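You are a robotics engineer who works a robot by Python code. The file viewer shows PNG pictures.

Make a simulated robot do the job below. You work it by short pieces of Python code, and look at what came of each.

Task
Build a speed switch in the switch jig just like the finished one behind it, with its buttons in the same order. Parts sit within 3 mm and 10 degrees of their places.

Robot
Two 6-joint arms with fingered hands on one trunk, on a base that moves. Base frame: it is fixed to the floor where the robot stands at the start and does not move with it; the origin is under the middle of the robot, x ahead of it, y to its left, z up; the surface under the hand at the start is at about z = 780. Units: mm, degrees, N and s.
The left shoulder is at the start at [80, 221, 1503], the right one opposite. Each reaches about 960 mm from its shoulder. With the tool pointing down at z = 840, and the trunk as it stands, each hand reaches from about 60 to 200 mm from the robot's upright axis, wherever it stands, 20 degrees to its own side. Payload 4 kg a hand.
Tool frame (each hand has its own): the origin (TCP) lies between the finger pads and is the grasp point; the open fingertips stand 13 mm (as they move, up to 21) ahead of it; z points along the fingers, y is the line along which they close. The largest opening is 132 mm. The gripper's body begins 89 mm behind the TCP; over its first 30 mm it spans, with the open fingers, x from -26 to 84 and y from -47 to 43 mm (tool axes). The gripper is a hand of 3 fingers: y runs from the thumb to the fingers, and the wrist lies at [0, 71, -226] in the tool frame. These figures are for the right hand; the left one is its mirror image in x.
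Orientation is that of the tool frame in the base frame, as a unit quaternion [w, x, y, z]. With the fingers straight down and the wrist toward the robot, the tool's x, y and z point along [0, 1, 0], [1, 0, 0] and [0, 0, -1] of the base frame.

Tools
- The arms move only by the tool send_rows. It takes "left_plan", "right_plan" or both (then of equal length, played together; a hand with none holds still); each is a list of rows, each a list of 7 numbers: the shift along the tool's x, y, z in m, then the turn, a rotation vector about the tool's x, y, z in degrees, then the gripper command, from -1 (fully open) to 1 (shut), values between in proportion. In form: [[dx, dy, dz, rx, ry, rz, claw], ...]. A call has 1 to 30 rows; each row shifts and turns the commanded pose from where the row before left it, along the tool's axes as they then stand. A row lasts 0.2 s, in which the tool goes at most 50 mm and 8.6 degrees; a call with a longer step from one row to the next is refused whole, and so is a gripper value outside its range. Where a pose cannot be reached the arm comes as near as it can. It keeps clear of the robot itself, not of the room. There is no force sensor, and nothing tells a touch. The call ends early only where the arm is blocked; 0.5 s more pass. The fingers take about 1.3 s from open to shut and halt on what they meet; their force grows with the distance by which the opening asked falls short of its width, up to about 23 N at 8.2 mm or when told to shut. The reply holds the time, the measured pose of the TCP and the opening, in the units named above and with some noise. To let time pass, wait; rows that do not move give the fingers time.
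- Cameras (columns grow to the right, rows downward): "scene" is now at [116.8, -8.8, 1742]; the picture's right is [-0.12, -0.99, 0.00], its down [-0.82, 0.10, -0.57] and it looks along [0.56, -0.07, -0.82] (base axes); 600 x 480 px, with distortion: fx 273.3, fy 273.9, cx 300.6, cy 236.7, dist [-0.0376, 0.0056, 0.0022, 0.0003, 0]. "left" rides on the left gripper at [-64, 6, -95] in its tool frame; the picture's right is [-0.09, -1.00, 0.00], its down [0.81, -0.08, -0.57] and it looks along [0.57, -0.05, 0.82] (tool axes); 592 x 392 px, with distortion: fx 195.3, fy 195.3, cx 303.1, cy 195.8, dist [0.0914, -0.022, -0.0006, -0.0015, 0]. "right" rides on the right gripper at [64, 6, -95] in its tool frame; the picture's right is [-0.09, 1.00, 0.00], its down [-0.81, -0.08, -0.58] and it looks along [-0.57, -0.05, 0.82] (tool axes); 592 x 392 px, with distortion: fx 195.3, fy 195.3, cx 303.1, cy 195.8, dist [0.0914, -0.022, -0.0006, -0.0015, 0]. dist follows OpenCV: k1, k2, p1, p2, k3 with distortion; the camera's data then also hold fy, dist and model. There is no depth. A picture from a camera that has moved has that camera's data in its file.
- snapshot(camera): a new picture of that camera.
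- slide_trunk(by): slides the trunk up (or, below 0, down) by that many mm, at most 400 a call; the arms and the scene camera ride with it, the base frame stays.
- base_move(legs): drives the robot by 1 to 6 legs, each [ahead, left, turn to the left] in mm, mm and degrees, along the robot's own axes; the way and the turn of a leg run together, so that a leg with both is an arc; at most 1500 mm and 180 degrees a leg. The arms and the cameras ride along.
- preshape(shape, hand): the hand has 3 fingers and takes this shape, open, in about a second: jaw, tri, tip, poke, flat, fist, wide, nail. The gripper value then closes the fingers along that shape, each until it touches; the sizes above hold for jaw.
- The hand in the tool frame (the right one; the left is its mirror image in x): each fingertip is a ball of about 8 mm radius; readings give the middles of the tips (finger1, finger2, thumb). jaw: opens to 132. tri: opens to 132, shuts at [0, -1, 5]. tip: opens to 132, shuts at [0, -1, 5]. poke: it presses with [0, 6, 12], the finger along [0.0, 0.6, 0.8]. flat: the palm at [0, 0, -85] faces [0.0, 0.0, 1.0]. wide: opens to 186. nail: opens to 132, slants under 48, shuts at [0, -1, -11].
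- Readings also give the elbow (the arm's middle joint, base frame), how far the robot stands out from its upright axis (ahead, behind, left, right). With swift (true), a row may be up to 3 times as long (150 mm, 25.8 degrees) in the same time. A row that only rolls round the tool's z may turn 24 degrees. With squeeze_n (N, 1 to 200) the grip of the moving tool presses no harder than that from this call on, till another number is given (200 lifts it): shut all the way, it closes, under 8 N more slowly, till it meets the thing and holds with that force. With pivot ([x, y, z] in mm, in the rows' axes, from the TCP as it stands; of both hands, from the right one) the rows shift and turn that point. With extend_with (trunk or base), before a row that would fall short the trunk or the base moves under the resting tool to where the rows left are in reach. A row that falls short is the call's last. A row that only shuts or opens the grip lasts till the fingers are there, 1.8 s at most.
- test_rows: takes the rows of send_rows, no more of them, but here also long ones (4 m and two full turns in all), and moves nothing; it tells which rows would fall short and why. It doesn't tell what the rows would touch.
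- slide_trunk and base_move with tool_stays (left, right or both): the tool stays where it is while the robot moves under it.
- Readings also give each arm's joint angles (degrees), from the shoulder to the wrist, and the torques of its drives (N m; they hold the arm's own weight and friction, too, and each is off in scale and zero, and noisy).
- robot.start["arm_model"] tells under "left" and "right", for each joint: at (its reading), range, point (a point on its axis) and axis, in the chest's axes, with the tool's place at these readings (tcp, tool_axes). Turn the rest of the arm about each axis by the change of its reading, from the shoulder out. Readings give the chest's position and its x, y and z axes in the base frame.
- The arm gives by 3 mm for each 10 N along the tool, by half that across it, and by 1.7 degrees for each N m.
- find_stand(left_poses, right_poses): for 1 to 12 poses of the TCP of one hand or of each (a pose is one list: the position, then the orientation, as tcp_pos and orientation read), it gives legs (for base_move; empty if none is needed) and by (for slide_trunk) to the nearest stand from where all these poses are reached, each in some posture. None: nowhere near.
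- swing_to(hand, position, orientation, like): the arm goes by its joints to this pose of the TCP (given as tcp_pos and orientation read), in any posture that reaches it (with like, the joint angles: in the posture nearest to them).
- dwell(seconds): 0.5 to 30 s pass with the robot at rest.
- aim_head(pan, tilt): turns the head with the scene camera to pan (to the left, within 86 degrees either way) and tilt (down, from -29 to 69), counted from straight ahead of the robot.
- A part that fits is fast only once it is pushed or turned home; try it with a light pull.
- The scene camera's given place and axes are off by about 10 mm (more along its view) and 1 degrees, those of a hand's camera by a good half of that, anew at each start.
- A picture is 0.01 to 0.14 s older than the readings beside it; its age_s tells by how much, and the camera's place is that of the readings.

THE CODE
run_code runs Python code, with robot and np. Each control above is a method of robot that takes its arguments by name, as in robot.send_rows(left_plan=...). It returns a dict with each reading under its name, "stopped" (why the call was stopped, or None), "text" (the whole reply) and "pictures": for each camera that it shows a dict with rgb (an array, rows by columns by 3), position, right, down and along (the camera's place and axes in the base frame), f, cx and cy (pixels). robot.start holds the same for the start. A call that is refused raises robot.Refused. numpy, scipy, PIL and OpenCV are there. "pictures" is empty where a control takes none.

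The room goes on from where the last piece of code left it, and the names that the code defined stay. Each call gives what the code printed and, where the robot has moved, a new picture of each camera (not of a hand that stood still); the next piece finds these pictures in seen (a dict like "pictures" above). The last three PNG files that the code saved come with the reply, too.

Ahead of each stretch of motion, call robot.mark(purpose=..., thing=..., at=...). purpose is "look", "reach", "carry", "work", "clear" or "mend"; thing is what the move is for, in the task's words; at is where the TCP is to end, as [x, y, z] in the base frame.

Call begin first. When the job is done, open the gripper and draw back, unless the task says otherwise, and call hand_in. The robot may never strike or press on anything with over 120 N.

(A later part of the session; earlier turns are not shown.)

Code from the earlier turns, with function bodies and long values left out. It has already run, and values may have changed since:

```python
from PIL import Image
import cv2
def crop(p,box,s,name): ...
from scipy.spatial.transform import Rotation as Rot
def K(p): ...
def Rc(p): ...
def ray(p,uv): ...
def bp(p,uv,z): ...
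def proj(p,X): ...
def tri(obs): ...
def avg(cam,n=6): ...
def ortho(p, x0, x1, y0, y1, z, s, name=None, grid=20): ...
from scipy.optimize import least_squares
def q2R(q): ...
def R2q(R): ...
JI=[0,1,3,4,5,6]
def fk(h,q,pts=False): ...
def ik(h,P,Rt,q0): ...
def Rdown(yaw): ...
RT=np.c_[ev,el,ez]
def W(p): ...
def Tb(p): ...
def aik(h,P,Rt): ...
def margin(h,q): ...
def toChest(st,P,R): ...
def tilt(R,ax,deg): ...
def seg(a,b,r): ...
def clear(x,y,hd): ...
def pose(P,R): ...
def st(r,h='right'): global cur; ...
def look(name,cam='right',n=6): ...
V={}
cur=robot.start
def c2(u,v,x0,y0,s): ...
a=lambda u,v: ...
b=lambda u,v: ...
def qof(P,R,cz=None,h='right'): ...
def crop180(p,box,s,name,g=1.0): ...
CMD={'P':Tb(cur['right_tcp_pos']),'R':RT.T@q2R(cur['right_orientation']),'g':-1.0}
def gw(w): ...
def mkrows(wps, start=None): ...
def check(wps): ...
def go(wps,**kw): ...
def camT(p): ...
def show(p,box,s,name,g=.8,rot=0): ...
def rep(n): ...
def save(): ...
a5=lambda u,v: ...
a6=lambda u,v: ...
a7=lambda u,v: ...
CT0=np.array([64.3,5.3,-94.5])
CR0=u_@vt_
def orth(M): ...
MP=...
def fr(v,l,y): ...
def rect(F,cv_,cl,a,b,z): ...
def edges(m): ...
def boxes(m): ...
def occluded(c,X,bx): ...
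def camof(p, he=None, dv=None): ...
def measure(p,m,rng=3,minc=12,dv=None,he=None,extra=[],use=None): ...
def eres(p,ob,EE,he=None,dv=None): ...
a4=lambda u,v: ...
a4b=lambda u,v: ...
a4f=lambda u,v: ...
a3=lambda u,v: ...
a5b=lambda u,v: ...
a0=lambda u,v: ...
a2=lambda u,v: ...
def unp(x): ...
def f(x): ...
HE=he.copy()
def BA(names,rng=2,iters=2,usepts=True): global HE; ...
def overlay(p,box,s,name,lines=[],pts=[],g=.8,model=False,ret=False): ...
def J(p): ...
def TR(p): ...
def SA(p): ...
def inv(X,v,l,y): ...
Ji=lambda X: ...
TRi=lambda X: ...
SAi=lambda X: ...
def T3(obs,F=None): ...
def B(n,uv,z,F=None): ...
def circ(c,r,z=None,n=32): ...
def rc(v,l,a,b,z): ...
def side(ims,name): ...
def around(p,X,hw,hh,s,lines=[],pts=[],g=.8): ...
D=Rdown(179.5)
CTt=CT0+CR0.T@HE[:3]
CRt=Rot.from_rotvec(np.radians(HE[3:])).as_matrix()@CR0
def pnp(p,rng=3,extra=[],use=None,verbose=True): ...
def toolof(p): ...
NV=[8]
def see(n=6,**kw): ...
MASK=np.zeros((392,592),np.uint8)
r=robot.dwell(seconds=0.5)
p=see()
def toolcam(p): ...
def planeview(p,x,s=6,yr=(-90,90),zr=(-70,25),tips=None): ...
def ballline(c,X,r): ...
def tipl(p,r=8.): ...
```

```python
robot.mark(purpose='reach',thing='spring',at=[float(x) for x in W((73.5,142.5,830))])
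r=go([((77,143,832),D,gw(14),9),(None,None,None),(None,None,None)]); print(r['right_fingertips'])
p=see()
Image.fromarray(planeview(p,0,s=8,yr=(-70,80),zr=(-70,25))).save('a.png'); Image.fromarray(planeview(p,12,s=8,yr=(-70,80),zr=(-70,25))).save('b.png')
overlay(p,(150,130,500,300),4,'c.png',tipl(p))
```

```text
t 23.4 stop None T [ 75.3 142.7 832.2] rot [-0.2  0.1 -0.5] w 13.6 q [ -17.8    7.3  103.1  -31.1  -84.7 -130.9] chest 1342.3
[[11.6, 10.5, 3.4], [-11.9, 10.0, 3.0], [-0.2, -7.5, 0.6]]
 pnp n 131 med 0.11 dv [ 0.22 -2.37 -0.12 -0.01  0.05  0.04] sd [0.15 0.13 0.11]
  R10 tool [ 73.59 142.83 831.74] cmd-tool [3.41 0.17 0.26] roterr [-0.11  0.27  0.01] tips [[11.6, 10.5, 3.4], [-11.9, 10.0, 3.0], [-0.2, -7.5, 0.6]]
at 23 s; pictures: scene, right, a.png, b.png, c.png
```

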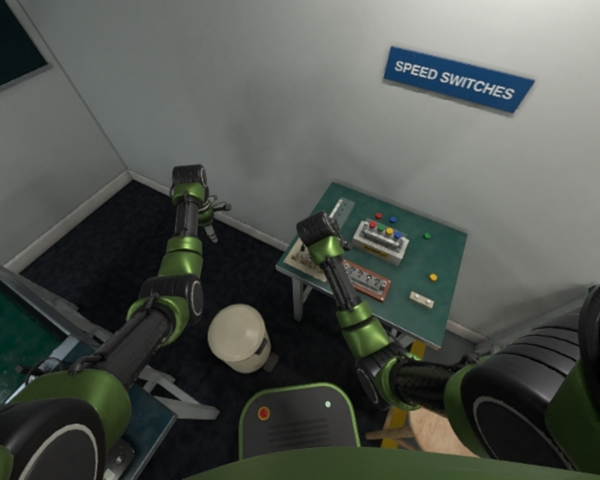

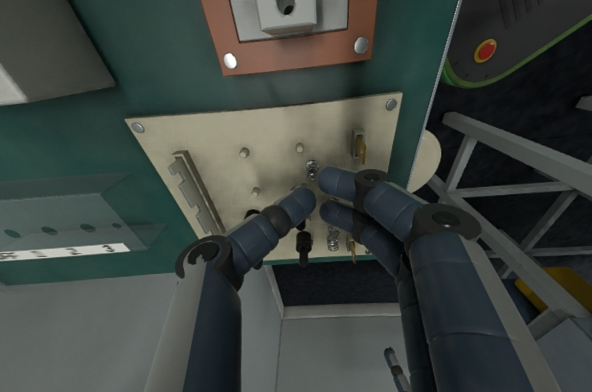

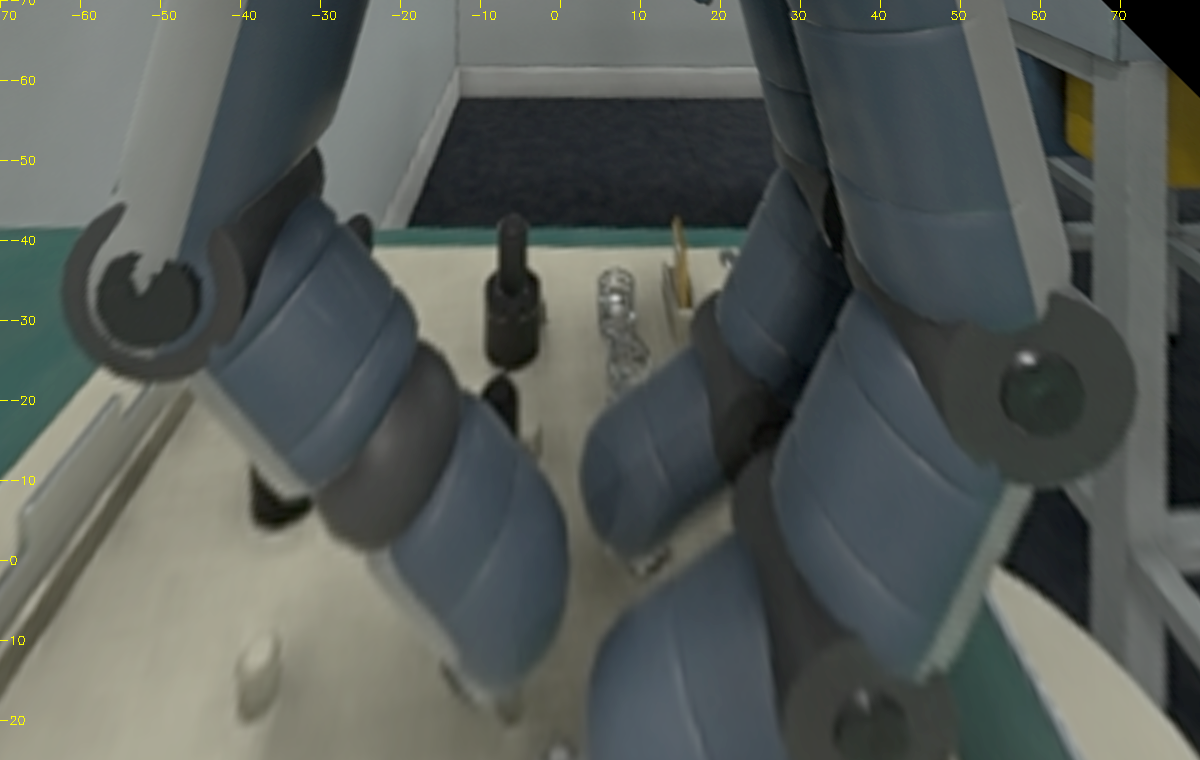

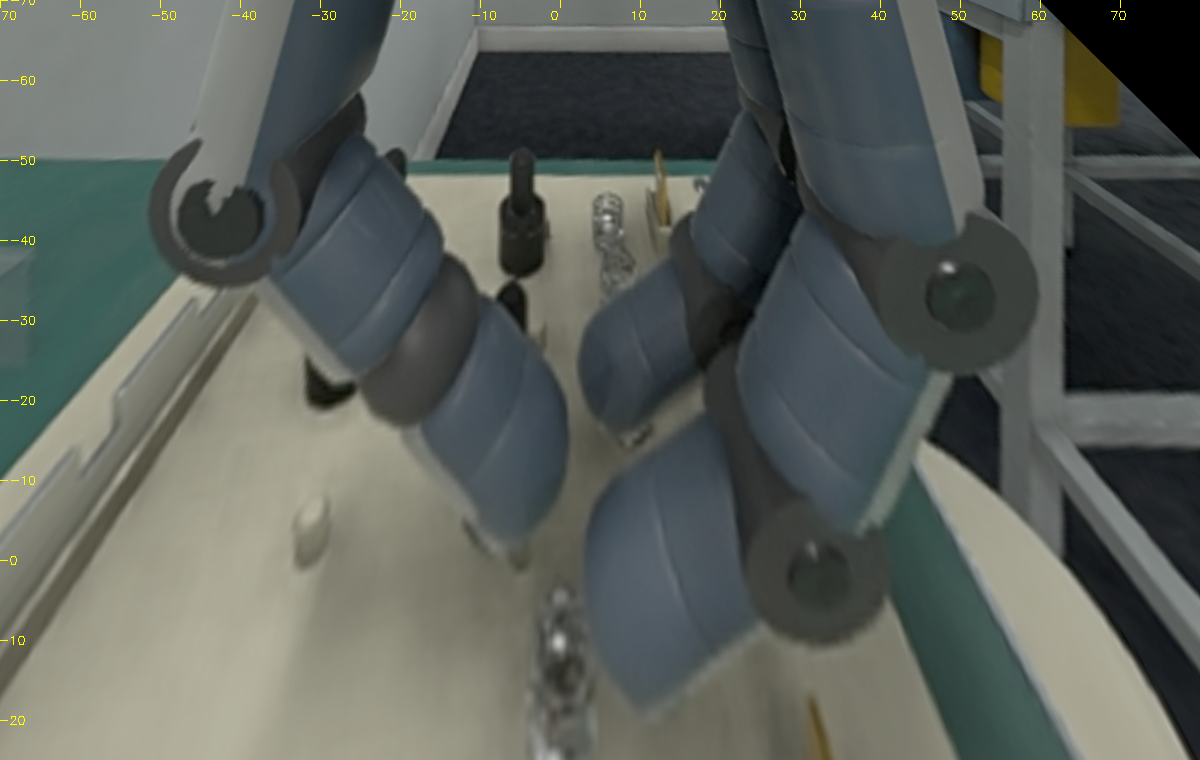

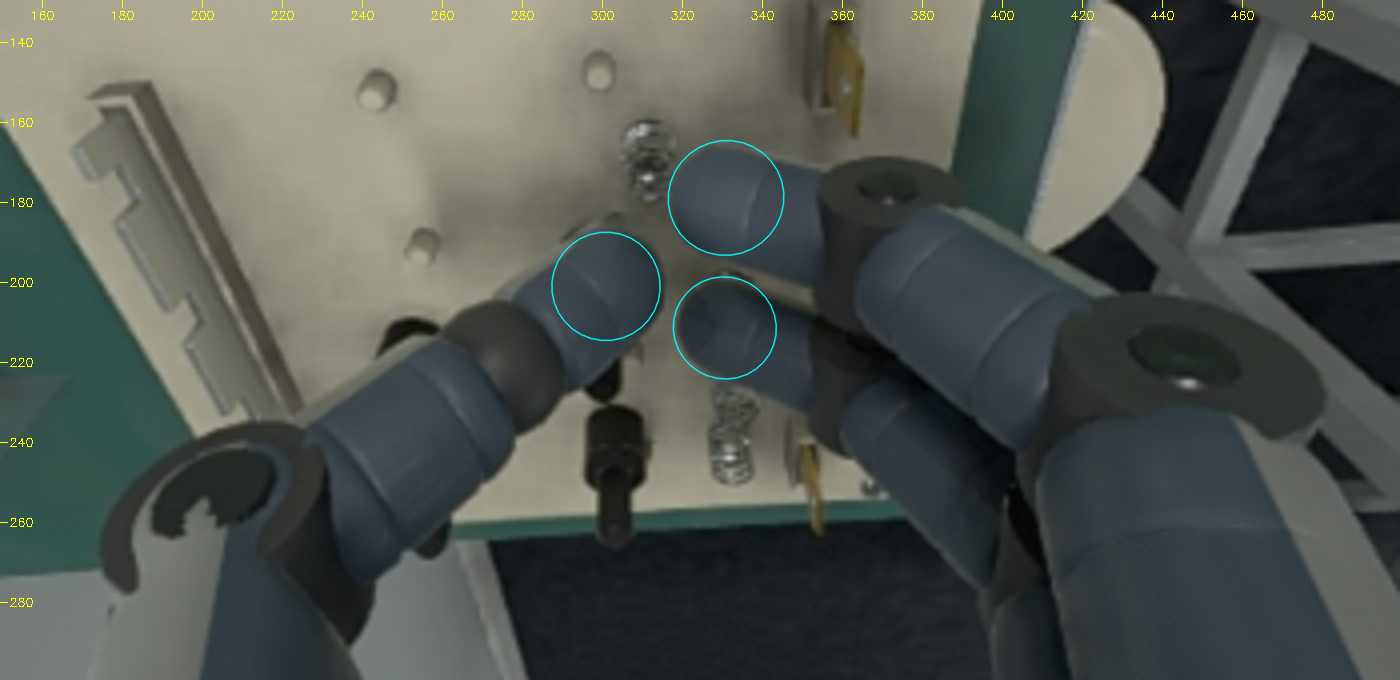

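```python
r=robot.dwell(seconds=0.5); st(r); print(r['right_fingertips'],r['right_shape'])
p=see()
overlay(p,(270,140,370,240),10,'c.png',tipl(p))
print(r['text'])
```

```text
t 23.9 stop None T [ 75.3 142.8 832.2] rot [-0.2  0.1 -0.5] w 13.5 q [ -17.8    7.3  103.1  -31.1  -84.7 -130.9] chest 1342.3
[[11.8, 14.0, 4.3], [-12.6, 14.0, 5.4], [-0.4, -16.3, 3.9]] tip
 pnp n 135 med 0.11 dv [ 0.22 -2.37 -0.09 -0.    0.06  0.04] sd [0.14 0.13 0.11]
  R11 tool [ 73.58 142.84 831.77] cmd-tool [3.42 0.16 0.23] roterr [-0.1   0.27  0.02] tips [[11.8, 14.0, 4.3], [-12.6, 14.0, 5.4], [-0.4, -16.3, 3.9]]
time: 23.9
left_tcp_pos: [859.7, 523.3, 838.0]
left_orientation: [0.154, 0.603, 0.758, 0.193]
left_grip_width: 131.9
left_shape: jaw
left_fingertips: [[-11.9, 74.0, 4.3], [12.2, 73.7, 4.2], [-0.5, -74.9, 4.6]]
left_joint angles: [0.0, 36.8, 0.0, 60.7, 0.0, -108.8, 0.0]
left_joint torques: [-0.01, 18.08, -0.38, 6.16, -0.03, -0.1, 0.08]
left_elbow: [478.8, 434.8, 1064.0]
right_tcp_pos: [755.0, 136.0, 832.2]
right_orientation: [-0.002, -0.555, 0.832, 0.0]
right_grip_width: 13.5
right_shape: tip
right_fingertips: [[11.8, 14.0, 4.3], [-12.6, 14.0, 5.4], [-0.4, -16.3, 3.9]]
right_joint angles: [-17.8, 7.3, 0.0, 103.1, -31.1, -84.7, -130.9]
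right_joint torques: [1.19, 11.4, -1.27, 6.34, -0.44, 0.16, 0.52]
right_elbow: [403.1, -9.4, 975.3]
trunk travel left (down, up): [-595.0, 245.0]
robot x, y, heading: [200.7, 147.4, 12.9]
stands out: [807.0, 290.0, 293.0, 311.0]
chest position: [203.9, 144.3, 1342.3]
chest axes: [[0.9745, 0.2244, -0.0029], [-0.2244, 0.9745, -0.0002], [0.0028, 0.0009, 1.0]]
head pan, tilt: [-6.7, 55.2]
at 24 s; pictures: scene, c.png
```

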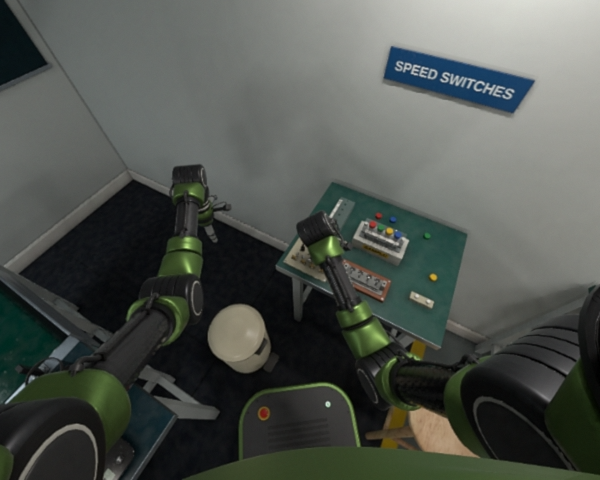

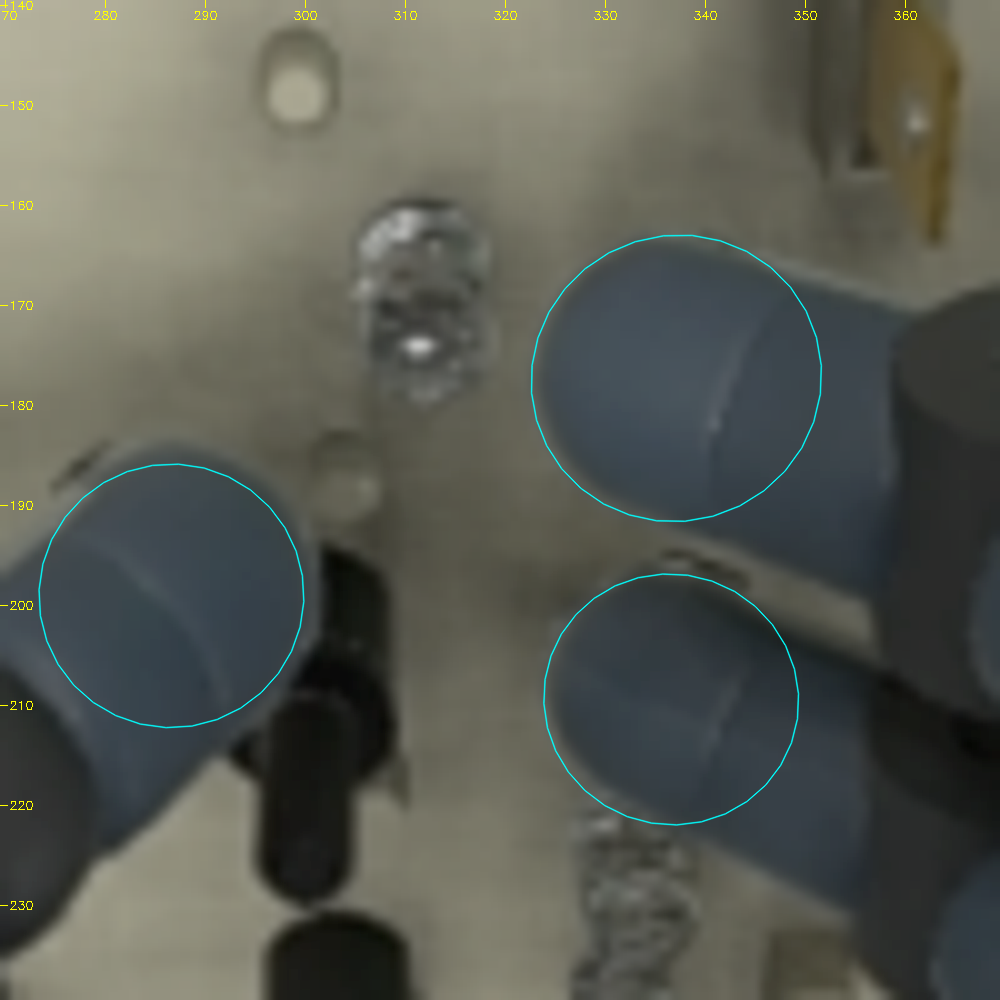

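```python
def sd_box(X,c,h):
    q=np.abs(X-c)-h; return np.linalg.norm(np.maximum(q,0),axis=-1)+np.minimum(q.max(-1),0)
def sd_cyl(X,c,r,z0,z1):
    q=np.stack([np.hypot(X[...,0]-c[0],X[...,1]-c[1])-r,np.abs(X[...,2]-(z0+z1)/2)-(z1-z0)/2],-1)
    return np.linalg.norm(np.maximum(q,0),axis=-1)+np.minimum(q.max(-1),0)
OBS={}
def box(nm,Fi,v,l,a,b,z0,z1): OBS[nm]=lambda X:sd_box(Fi(X),np.array([v,l,(z0+z1)/2]),np.array([a,b,(z1-z0)/2]))
def cyl(nm,c,r,z0,z1): c=np.array(c,float); OBS[nm]=lambda X:sd_cyl(X,c,r,z0,z1)
I_=lambda X:X
PL=[42.,14.,-14.,-42.]
box('table',I_,200,0,220,280,700,780.5); box('jig',Ji,0,0,39,83,780,797.3); box('tray',TRi,0,0,88,78,780,786.7); box('ped',SAi,0,0,42,85,780,830); box('sample',SAi,0,0,27,71,830,870); box('samplebtn',SAi,0,0,11,70,830,889)
box('wall',I_,555,0,100,900,0,2000); box('longslot',Ji,-17.3,0,3.8,55.4,790,803.5); box('tbar',TRi,61,0,3.8,55,780,805)
for s_ in (1,-1): box('post%d'%s_,Ji,0,s_*62.9,9.9,6,790,829.4)
for i,l in enumerate(PL):
    cyl('peg%d'%i,J([0,l,0]),2.75,790,820.6); box('rim%d'%i,Ji,16.9,l,3.3,8.9,790,805.2)
TCL=[-51,-17,17,51]
for i,l in enumerate(TCL):
    box('trim%d'%i,TRi,-61.6,l,3.3,8.9,780,794.3); box('tc%d'%i,TRi,-61.6,l,.8,6,780,811)
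SPR=[(73.5,142.5),(59.9,180.5),(58.8,203.2),(59.7,223.8)]
for i,c in enumerate(SPR): cyl('ts%d'%i,c,5,780,798.8)
for k in ['a','b']:
    for i,l in enumerate(TCL): cyl('tpeg%s%d'%(k,i),TR([-22 if k=='a' else 18,l,0]),2.6,780,792)
def hand(yf,yt,yf2=None):
    S=[]
    def chain(x,pts):
        for (y0,z0,r0),(y1,z1,r1) in zip(pts[:-1],pts[1:]):
            for t in np.linspace(0,1,9): S.append((x,y0+(y1-y0)*t,z0+(z1-z0)*t,r0+(r1-r0)*t))
    for x,y in ((12,yf),(-12,yf if yf2 is None else yf2)): chain(x,[(y,4.8,8),(y+16.5,-11.5,8.8),(42+(y-10)*.6,-42,10),(30,-90,12)])
    chain(0,[(yt,4,8.8),(yt-12,-11,9.5),(-43+(yt+8)*.65,-39,11),(-28,-90,13)])
    return np.array(S)
def clr(P,R,H,skip=(),top=4,pr=True):
    X=np.array(P)+H[:,:3]@R.T; out=[]
    for k,f in OBS.items():
        if k in skip: continue
        d=f(X)-H[:,3]; i=d.argmin(); out.append((round(float(d[i]),1),k,['f1','f2','th'][i//27]+':%d'%(i%27)))
    out.sort()
    if pr: print(out[:top])
    return out[0][0]
def wire(c,R,h):
    s=np.array([[1,1],[-1,1],[-1,-1],[1,-1],[1,1]]); L=[]
    for z in (-1,1): L.append(np.c_[s*h[:2],np.full(5,z*h[2])])
    for q in s[:4]: L.append(np.array([[*(q*h[:2]),-h[2]],[*(q*h[:2]),h[2]]]))
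    return [np.array(c)+x@R.T for x in L]
Rz=lambda a:Rot.from_euler('z',a,degrees=True).as_matrix()
Rv=lambda a:Rot.from_euler('x',a,degrees=True).as_matrix()
Rl=lambda a:Rot.from_euler('y',a,degrees=True).as_matrix()
RED=(255,0,0);GRN=(0,255,0);CY=(0,255,255)
L=[(TR(rc(-61.6,l,.8,6,811)),RED) for l in TCL]+[(TR(rc(-61.6,l,3.3,8.9,794.3)),GRN) for l in TCL]+[(circ(TR([v,l,792.]),2),GRN) for v in (-22,18) for l in TCL]+[(circ((*c,z),5),RED) for c in SPR for z in (786.8,798.8)]
overlay(V['R7'],(285,90,365,235),7,'a.png',L)
overlay(V['R9'],(285,120,375,185),12,'b.png',L)
L=[(J(rc(16.9,l,a,b,805.2)),GRN) for l in PL for a,b in ((3.3,8.9),(1.9,7.6))]+[(J(circ((0,l,z),r)),RED) for l in PL for z,r in ((797.2,2.75),(821.1,1.75))]+[(J(rc(-17.3,0,a,b,803.5)),GRN) for a,b in ((3.8,55.4),(2.4,54))]
side([overlay(V['R6'],(255,0,350,150),7,None,L,ret=True),overlay(V['R5'],(275,85,350,235),7,None,L,ret=True)],'c.png')
```

```text
at 24 s; pictures: a.png, b.png, c.png
```

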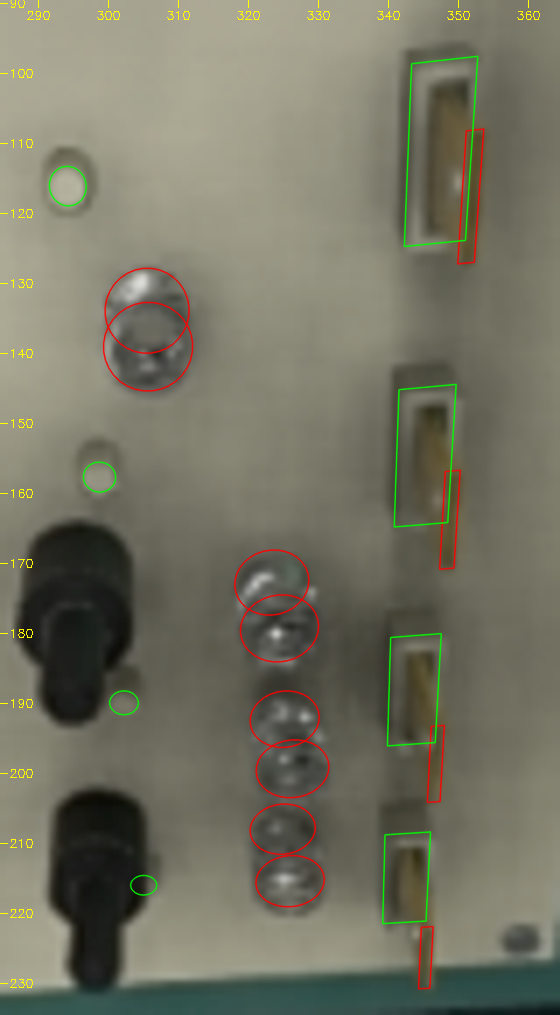

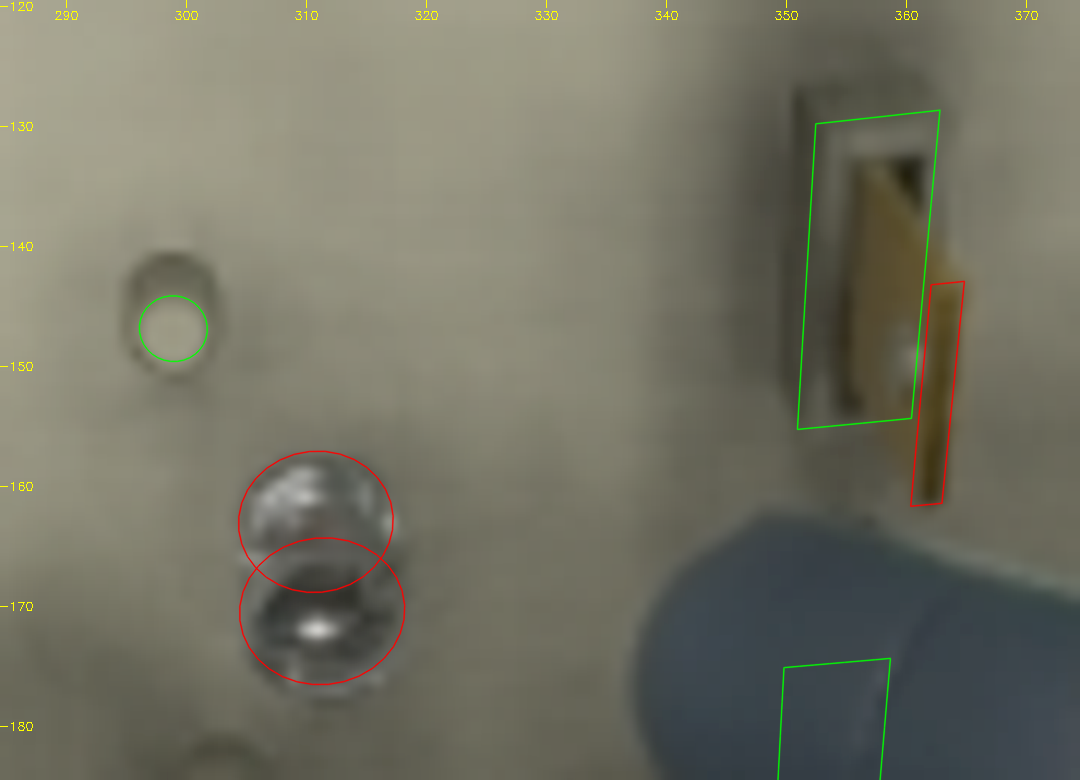

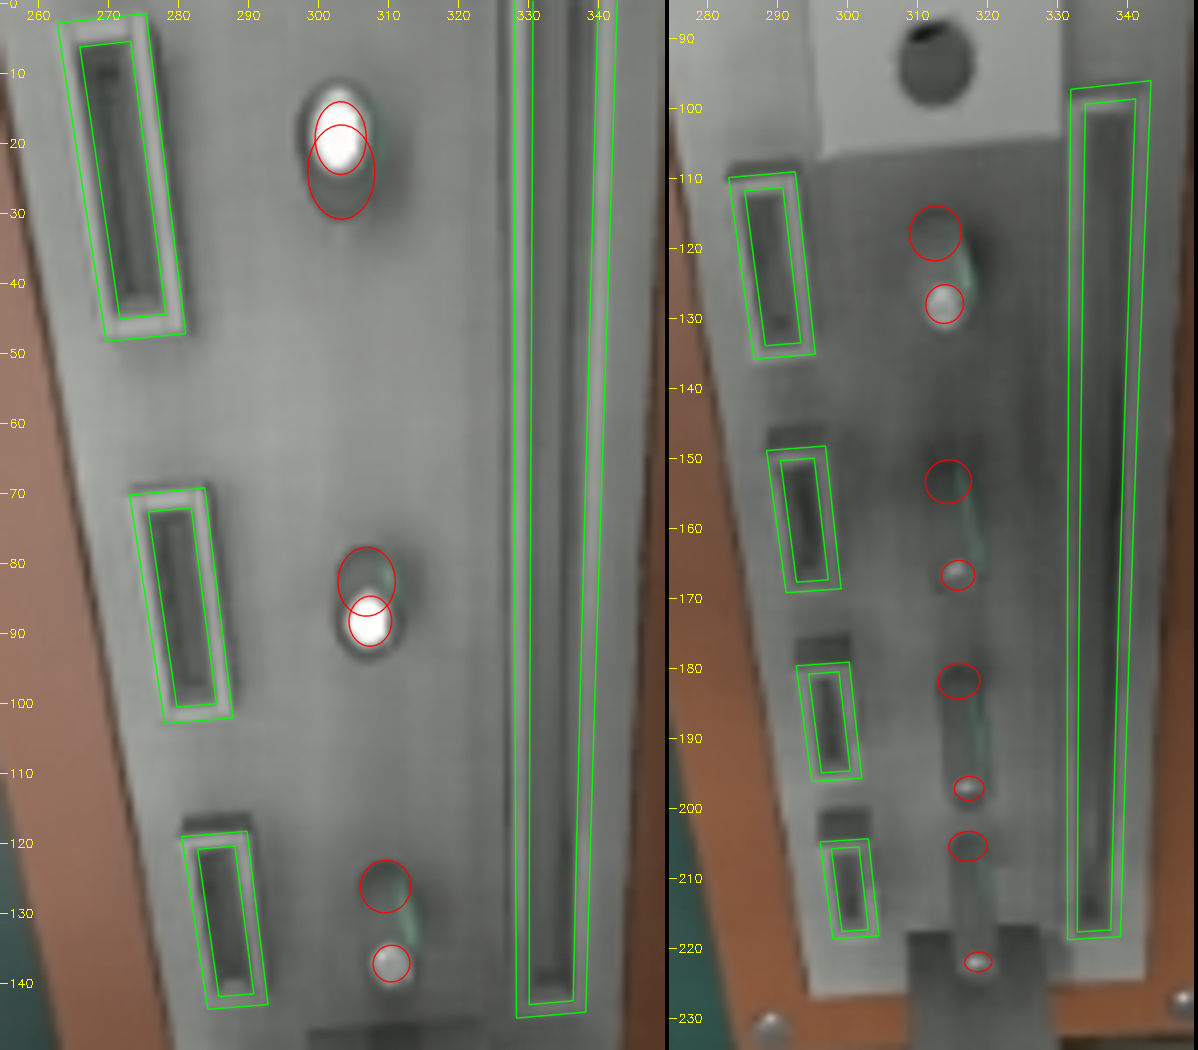

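```python
box('longslot',Ji,-17.1,0,3.8,55.0,790,805)
for i,c in enumerate(SPR): cyl('ts%d'%i,c,5,780,799.7)
Hc=hand(7.35,-8.35); Ho=hand(14,-16)
def tcp_for(Xw,R,xt): return np.array(Xw)-R@np.array(xt)
for i,l in enumerate(TCL):
    P=tcp_for(TR([-61.6,l,808]),D,(0,1.25,4.5)); clr(P,D,Ho,skip=['tc%d'%i]); 
for sg in (-1,1):
  for beta in (10,13,16):
    for zb in (803,801.5):
        R=Rv(sg*beta)@D; P=tcp_for(J([16.9,sg*(42-.7),zb]),R,(0,1.25,25.5)); q=qof(P,R)
        print(sg,beta,zb,P,q[JI].round(),round(margin('right',q)),end=' '); clr(P,R,Hc,top=3); clr(P,R,hand(10,-11),top=3)
```

```text
[(8.7, 'trim0', 'f2:0'), (10.1, 'ts0', 'th:0'), (12.0, 'tc1', 'f2:0'), (13.0, 'tray', 'th:0')]
[(8.4, 'ts1', 'th:0'), (8.7, 'trim1', 'f2:0'), (11.7, 'ts0', 'th:1'), (12.0, 'tc0', 'f1:0')]
[(0.7, 'ts2', 'th:0'), (4.0, 'ts1', 'th:0'), (8.7, 'trim2', 'f2:0'), (12.0, 'tc1', 'f1:0')]
[(-0.0, 'ts3', 'th:0'), (8.7, 'trim3', 'f2:0'), (12.0, 'tc2', 'f1:0'), (13.0, 'tray', 'th:0')]
-1 10 803 [ 94.35 -39.01 828.11] [  -0.   -5.  116.  -29.  -81. -151.] 21 [(-0.6, 'post-1', 'f1:0'), (2.9, 'peg2', 'f2:3'), (2.9, 'peg3', 'f1:1')]
[(-0.6, 'post-1', 'f1:0'), (1.4, 'peg3', 'f1:1'), (2.1, 'peg2', 'f2:2')]
-1 10 801.5 [ 94.35 -39.01 826.61] [  -0.   -5.  116.  -29.  -81. -151.] 21 [(-0.6, 'post-1', 'f1:0'), (1.8, 'peg3', 'f1:2'), (2.1, 'peg2', 'f2:3')]
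[(-0.6, 'post-1', 'f1:0'), (0.4, 'peg3', 'f1:1'), (1.5, 'peg2', 'f2:3')]
-1 13 803 [ 94.35 -37.7  827.85] [  -2.   -4.  114.  -32.  -83. -151.] 21 [(0.6, 'post-1', 'f1:0'), (1.5, 'peg2', 'f2:3'), (2.5, 'peg3', 'f1:1')]
[(0.6, 'post-1', 'f1:0'), (0.7, 'peg2', 'f2:2'), (1.1, 'peg3', 'f1:1')]
-1 13 801.5 [ 94.35 -37.7  826.35] [  -2.   -4.  114.  -32.  -83. -151.] 21 [(0.6, 'post-1', 'f1:0'), (0.7, 'peg2', 'f2:3'), (1.5, 'peg3', 'f1:2')]
[(-0.1, 'peg2', 'f2:3'), (-0.0, 'peg3', 'f1:1'), (0.6, 'post-1', 'f1:0')]
-1 16 803 [ 94.35 -36.41 827.52] [  -4.   -3.  113.  -35.  -84. -151.] 21 [(0.0, 'peg2', 'f2:3'), (1.8, 'post-1', 'f1:0'), (2.2, 'peg3', 'f1:1')]
[(-0.7, 'peg2', 'f2:3'), (0.8, 'peg3', 'f1:0'), (1.8, 'post-1', 'f1:0')]
-1 16 801.5 [ 94.35 -36.41 826.02] [  -4.   -3.  112.  -35.  -84. -151.] 21 [(-0.8, 'peg2', 'f2:4'), (1.2, 'peg3', 'f1:1'), (1.8, 'post-1', 'f1:0')]
[(-1.6, 'peg2', 'f2:3'), (-0.4, 'peg3', 'f1:1'), (1.8, 'post-1', 'f1:0')]
1 10 803 [ 95.14  34.73 828.11] [   0.   -6.  116.  -16.  -73. -142.] 30 [(-0.6, 'post1', 'f2:0'), (2.9, 'peg0', 'f2:1'), (3.0, 'peg1', 'f1:3')]
[(-0.6, 'post1', 'f2:0'), (1.5, 'peg0', 'f2:1'), (2.1, 'peg1', 'f1:2')]
1 10 801.5 [ 95.14  34.73 826.61] [   0.   -6.  116.  -16.  -73. -141.] 31 [(-0.6, 'post1', 'f2:0'), (1.9, 'peg0', 'f2:2'), (2.1, 'peg1', 'f1:3')]
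[(-0.6, 'post1', 'f2:0'), (0.5, 'peg0', 'f2:1'), (1.5, 'peg1', 'f1:3')]
1 13 803 [ 95.14  33.42 827.84] [   2.   -7.  117.  -13.  -70. -142.] 30 [(0.6, 'post1', 'f2:0'), (1.5, 'peg1', 'f1:3'), (2.6, 'peg0', 'f2:1')]
[(0.6, 'post1', 'f2:0'), (0.7, 'peg1', 'f1:2'), (1.2, 'peg0', 'f2:1')]
1 13 801.5 [ 95.14  33.42 826.34] [   2.   -7.  117.  -13.  -70. -142.] 30 [(0.6, 'post1', 'f2:0'), (0.7, 'peg1', 'f1:3'), (1.5, 'peg0', 'f2:2')]
[(0.0, 'peg0', 'f2:1'), (-0.0, 'peg1', 'f1:3'), (0.6, 'post1', 'f2:0')]
1 16 803 [ 95.14  32.13 827.51] [   4.   -8.  117.  -10.  -68. -142.] 30 [(0.1, 'peg1', 'f1:3'), (1.8, 'post1', 'f2:0'), (2.3, 'peg0', 'f2:1')]
[(-0.7, 'peg1', 'f1:3'), (0.9, 'peg0', 'f2:0'), (1.8, 'post1', 'f2:0')]
1 16 801.5 [ 95.14  32.13 826.01] [   4.   -8.  117.  -10.  -68. -142.] 30 [(-0.7, 'peg1', 'f1:4'), (1.3, 'peg0', 'f2:1'), (1.8, 'post1', 'f2:0')]
[(-1.5, 'peg1', 'f1:3'), (-0.3, 'peg0', 'f2:1'), (1.8, 'post1', 'f2:0')]
at 24 s; pictures: none, as the robot has not moved
```

```python
HIST=[]  # commanded poses, row by row, and measured poses at the stops
_go=go
def go(wps,**kw):
    rows,path,e=mkrows(wps); r=_go(wps,**kw)
    for P,R in path: HIST.append(('cmd',P,R))
    return r
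_see=see
def see(n=6,**kw):
    p=_see(n,**kw); HIST.append(('see',p['P'],p['R'])); global last; last=p; return p
OFF=np.array([3.4,0.2,0.3])
def mk(purpose,thing,P): robot.mark(purpose=purpose,thing=thing,at=[round(float(x),1) for x in W(P)])
def handmask(p,grow=3):
    m=np.zeros((392,592),np.uint8); t=p['tips']; H=hand(t[0][1],t[2][1],t[1][1]); c=toolcam(p)
    for s in H:
        d=(s[:3]-CTt)@CRt[2]
        if d>15:
            u=proj(c,s[:3]); cv2.circle(m,(int(u[0]),int(u[1])),int(195*(s[3]+grow)/d*1.25),1,-1)
    return m
_pnp=pnp
def pnp(p,**kw):
    p['mask']=handmask(p); _pnp(p,**kw)
Pg=tcp_for(TR([-61.6,-51,808]),D,(0,1.25,4.5)); print(Pg)
mk('reach','brass contact',Pg)
r=go([(Pg+OFF+[0,0,18],D,None,20),(Pg+OFF+[0,0,12],D,None,6)])
p=see(); print(p['P']-Pg)
overlay(p,(260,130,380,240),8,'a.png',tipl(p)+[(TR(rc(-61.6,l,.8,6,811)),RED) for l in TCL])
```

```text
[ 42.46 126.89 812.5 ]
t 25.0 stop None T [ 43.6 127.4 824.9] rot [-0.2  0.1 -0.5] w 13.5 q [ -20.1    2.4  107.6  -32.1  -85.5 -128.9] chest 1342.3
 pnp n 177 med 0.08 dv [ 0.57 -0.83  0.36 -0.    0.04  0.03] sd [0.11 0.09 0.13]
  R12 tool [ 42.36 126.92 823.61] cmd-tool [3.49 0.17 1.19] roterr [-0.03  0.24  0.03] tips [[11.8, 14.0, 4.3], [-12.6, 14.0, 5.4], [-0.4, -16.3, 3.9]]
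[-0.09  0.03 11.11]
at 25 s; pictures: scene, right, a.png
```

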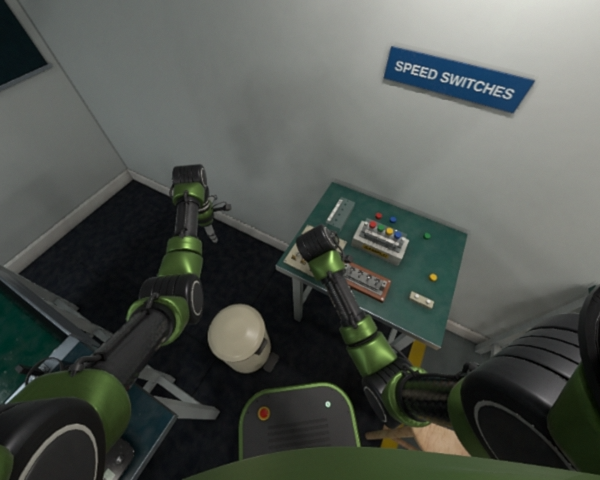

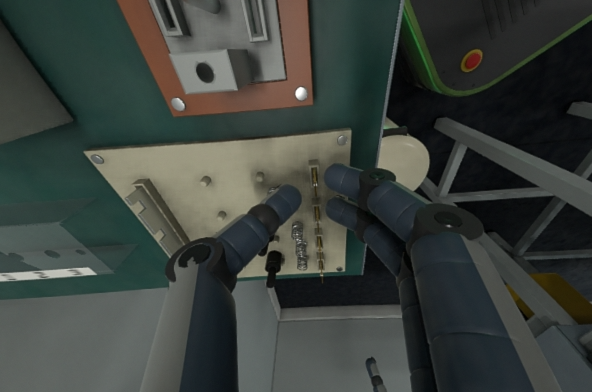

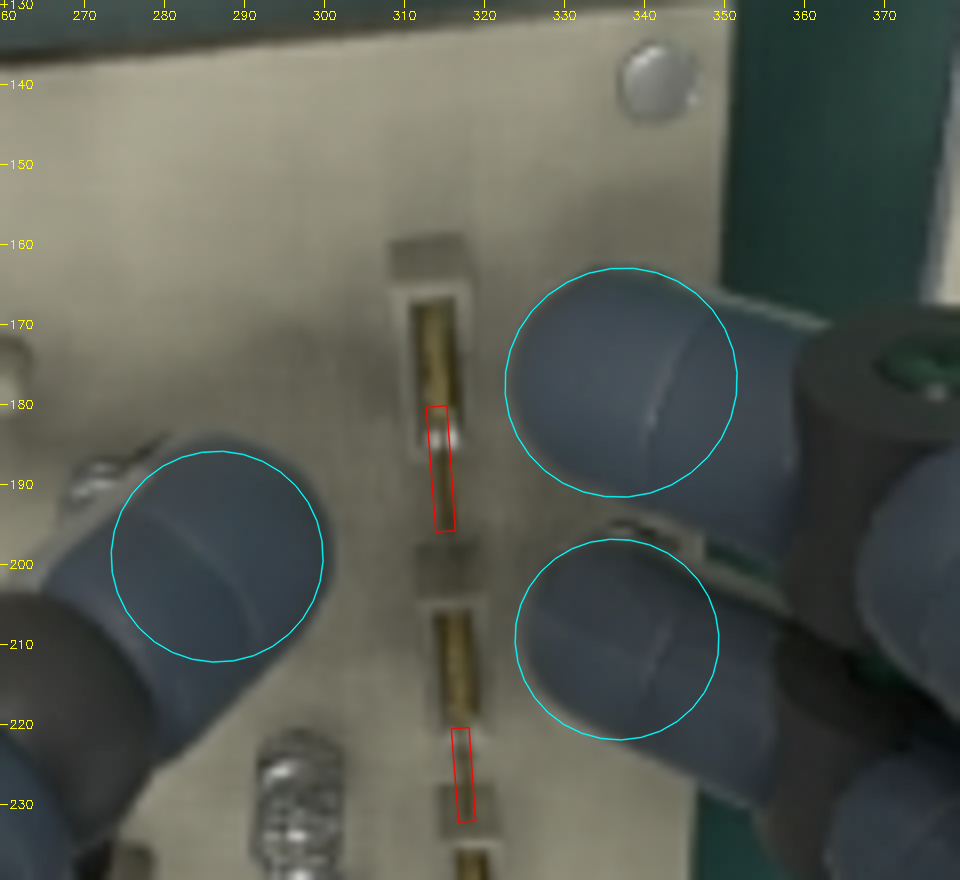

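```python
HOLD=(None,None,None)
r=go([(CMD['P']+(Pg-p['P']),D,None,6),HOLD,(None,None,1.0),HOLD],squeeze_n=6)
p=see(); print(p['P']-Pg)
overlay(p,(260,140,380,250),8,'a.png',tipl(p)+[(TR(rc(-61.6,l,.8,6,811)),RED) for l in TCL])
```

```text
t 27.2 stop None T [ 43.4 126.4 812.2] rot [-0.2  0.1 -0.5] w 0.1 q [ -20.     2.   106.2  -32.1  -83.9 -127.9] chest 1342.4
 pnp n 175 med 0.12 dv [ 0.58 -0.32  0.47  0.02  0.01  0.06] sd [0.1  0.08 0.12]
  R13 tool [ 42.02 126.61 812.56] cmd-tool [3.93 0.45 1.13] roterr [-0.07  0.31  0.03] tips [[12.6, 3.9, 5.3], [-11.9, 7.2, 4.3], [-0.5, -7.5, 3.8]]
[-0.44 -0.28  0.06]
at 27 s; pictures: scene, right, a.png
```

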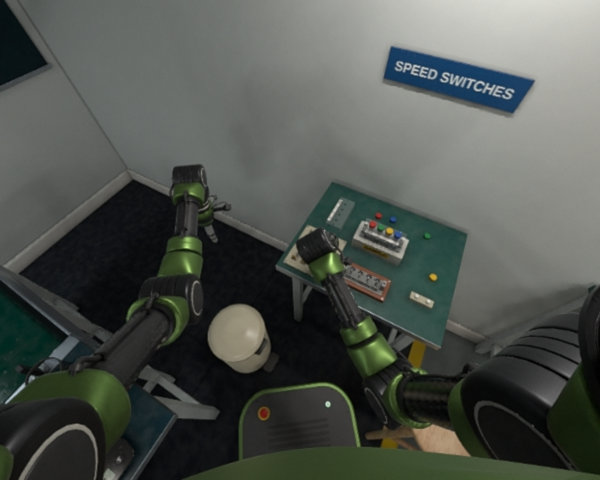

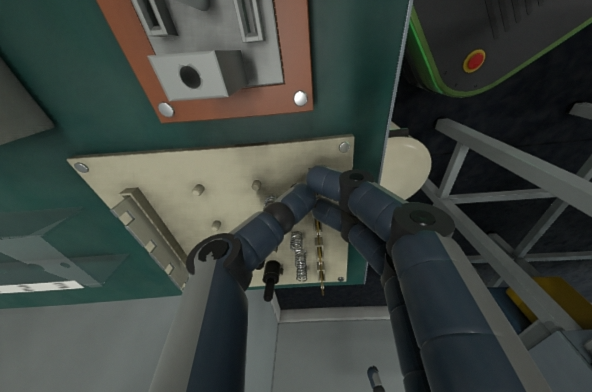

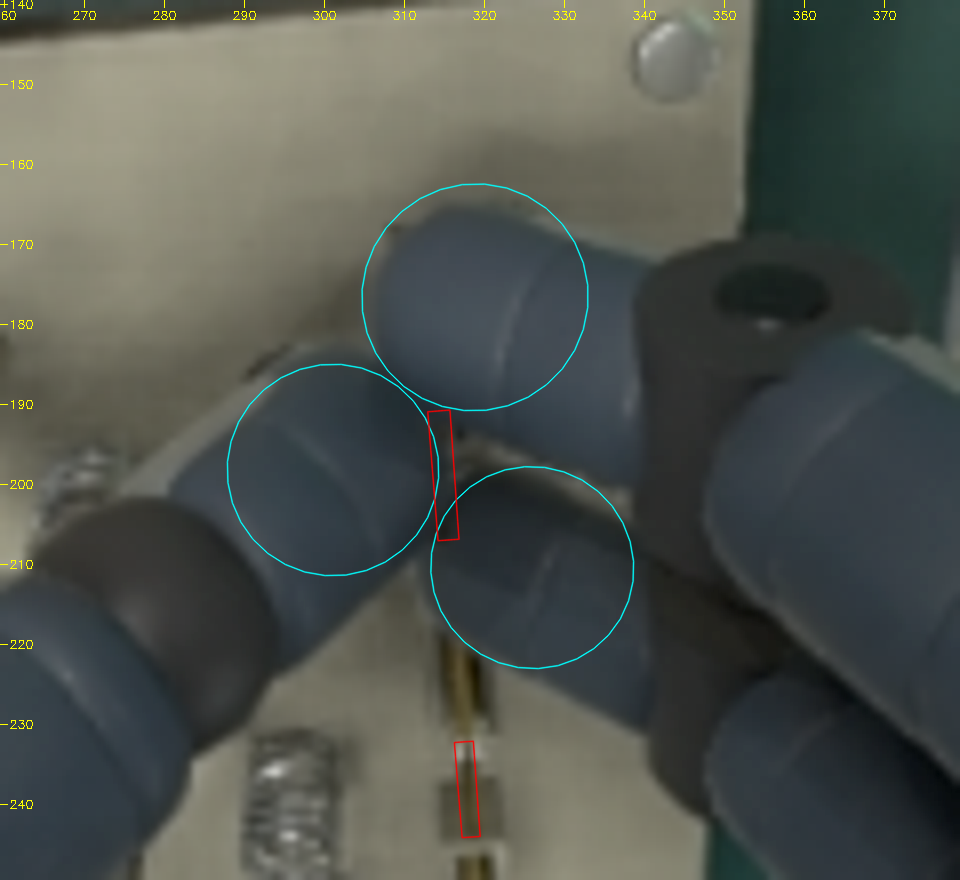

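```python
def qpath(path,h,q0):
    out=[]; q0=np.array(q0,float)
    for P,R in path:
        q=qof(P,R,None,h)
        if q is None: out.append(None); continue
        alt=q.copy(); alt[4]=(q[4]+360)%360-180; alt[5]=-q[5]; alt[6]=(q[6]+360)%360-180
        q=min((q,alt),key=lambda a:np.abs(a-q0).sum()); out.append(q); q0=q
    return out
CL={'P':Tb(cur['left_tcp_pos']),'R':RT.T@q2R(cur['left_orientation']),'g':-1.0}
print(CL)
def Rfrom(z,x):
    z=np.array(z,float);z/=np.linalg.norm(z);x=np.array(x,float);x-=z*(x@z);x/=np.linalg.norm(x);return np.c_[x,np.cross(z,x),z]
RLv=Rfrom([1,-.1,0.05],[0,0,-1]); Cw=np.array([-135,60,850.]); PLv=Cw-RLv@[-64,6,-95]; print(PLv)
cam=dict(position=Cw,right=RLv@[-.09,-1,0],down=RLv@[.81,-.08,-.57],along=RLv@[.57,-.05,.82],f=195.3,fy=195.3,cx=303.1,cy=195.8,dist=V['R0']['dist'])
print(proj(cam,np.array([[93,-45,805],[93,42,805],[77,0,880],[42,127,800],[42,229,820],[105,-205,800],[60,180,795]])))
wl=[((-70,430,835),Rot.from_matrix(CL['R']).as_matrix()@Rot.from_rotvec(Rot.from_matrix(CL['R'].T@RLv).as_rotvec()*.35).as_matrix(),None,45),((-90,200,800),RLv,None,45),(PLv+[-25,40,3],RLv,None,40),(PLv,RLv,None,25)]
rows,path,e=mkrows(wl,CL); qs=qpath(path,'left',cur['left_joint angles'])
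for (P,R),q in zip(path,qs):
    tips=P+np.array([[0,84,13],[0,-84,13],[28,0,0],[-90,0,-95]])@R.T
    print(P.round(),None if q is None else q[JI].round(),round(margin('left',q)),'max v',tips[:,0].max().round(),'l of it',tips[tips[:,0].argmax(),1].round())
print(robot.test_rows(left_plan=rows)['text'])
```

```text
{'P': array([ 26.5 , 541.02, 838.1 ]), 'R': array([[-0.57,  0.72,  0.39],
       [ 0.82,  0.5 ,  0.27],
       [-0.  ,  0.48, -0.88]]), 'g': -1.0}
[-38.02  44.27 790.8 ]
[[369.75 125.01]
 [294.09 119.54]
 [351.76  30.  ]
 [193.82 129.27]
 [ 15.49  83.26]
 [487.27 133.28]
 [132.99 123.57]]
[  7. 519. 837.] [   2.   31.   69.    7. -111.    0.] 4 max v 69.0 l of it 568.0
[-12. 497. 837.] [   4.   25.   78.   13. -112.    1.] 3 max v 47.0 l of it 550.0
[-31. 474. 836.] [   6.   20.   84.   20. -113.    2.] 2 max v 24.0 l of it 531.0
[-51. 452. 836.] [   8.   15.   90.   27. -113.    2.] 2 max v 1.0 l of it 512.0
[-70. 430. 835.] [  11.    9.   95.   33. -112.    2.] 3 max v -22.0 l of it 493.0
[-72. 401. 831.] [  11.    5.   96.   41. -108.    2.] 7 max v -29.0 l of it 468.0
[-75. 372. 826.] [  12.    1.   97.   48. -104.    1.] 11 max v -35.0 l of it 443.0
[-78. 344. 822.] [  12.   -3.   97.   55. -100.   -1.] 15 max v -42.0 l of it 417.0
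[-80. 315. 818.] [ 11.  -7.  95.  62. -96.  -4.] 19 max v -48.0 l of it 391.0
[-82. 286. 813.] [ 10. -10.  93.  69. -92.  -8.] 23 max v -54.0 l of it 365.0
[-85. 258. 809.] [  7. -12.  89.  77. -88. -14.] 27 max v -59.0 l of it 338.0
[-88. 229. 804.] [  3. -14.  85.  86. -84. -20.] 31 max v -64.0 l of it 310.0
[-90. 200. 800.] [ -2. -15.  79.  97. -81. -28.] 34 max v -69.0 l of it 282.0
[-81. 161. 798.] [-12. -16.  80. 102. -72. -30.] 43 max v -60.0 l of it 244.0
[-72. 123. 796.] [-22. -16.  79. 107. -64. -33.] 50 max v -51.0 l of it 205.0
[-63.  84. 794.] [-32. -16.  79. 114. -55. -37.] 50 max v -42.0 l of it 167.0
[-51.  64. 792.] [-37. -14.  77. 118. -51. -39.] 46 max v -29.0 l of it 147.0
[-38.  44. 791.] [-41. -12.  75. 121. -48. -42.] 43 max v -17.0 l of it 127.0
every row is in reach
left fingertips at the last pose, as now bent (base frame): [[650.0, 150.0, 803.0], [651.0, 150.0, 779.0], [580.0, 19.0, 791.0]]
at 27 s; pictures: scene
```

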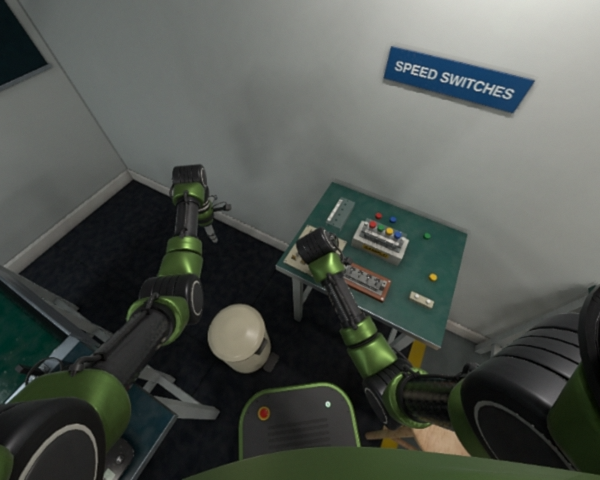

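```python
print('edge',B('R12',[(397.5,60),(385.5,130)],780.5))
mk('look','brass contact and switch jig',PLv)
r=robot.send_rows(left_plan=rows); CL.update(e); st(r,'left'); st(r)
MASKL=np.zeros((392,592),np.uint8); cv2.fillPoly(MASKL,[np.array([(90,128),(190,128),(190,392),(0,392),(0,200)]),np.array([(400,172),(470,172),(520,250),(520,392),(385,392)])],1)
pl=look('L1','left',n=8)
Image.fromarray(pl['rgb']).resize((1184,784),Image.BICUBIC).save('a.png')
```

```text
edge [[ -9.44  68.15 780.5 ]
 [ -9.13 105.51 780.5 ]]
t 31.6 stop None T [-38.9  43.5 790.9] rot [ 68.5 -75.9 -72. ] w 131.9 q [-42.6 -11.8  75.  122.2 -46.9 -42.8] chest 1342.9
t 31.6 stop None T [ 43.5 126.3 812. ] rot [-0.   0.2 -0.5] w 0.1 q [ -20.     2.1  105.8  -32.1  -83.8 -127.9] chest 1342.9
at 32 s; pictures: scene, left, a.png
```

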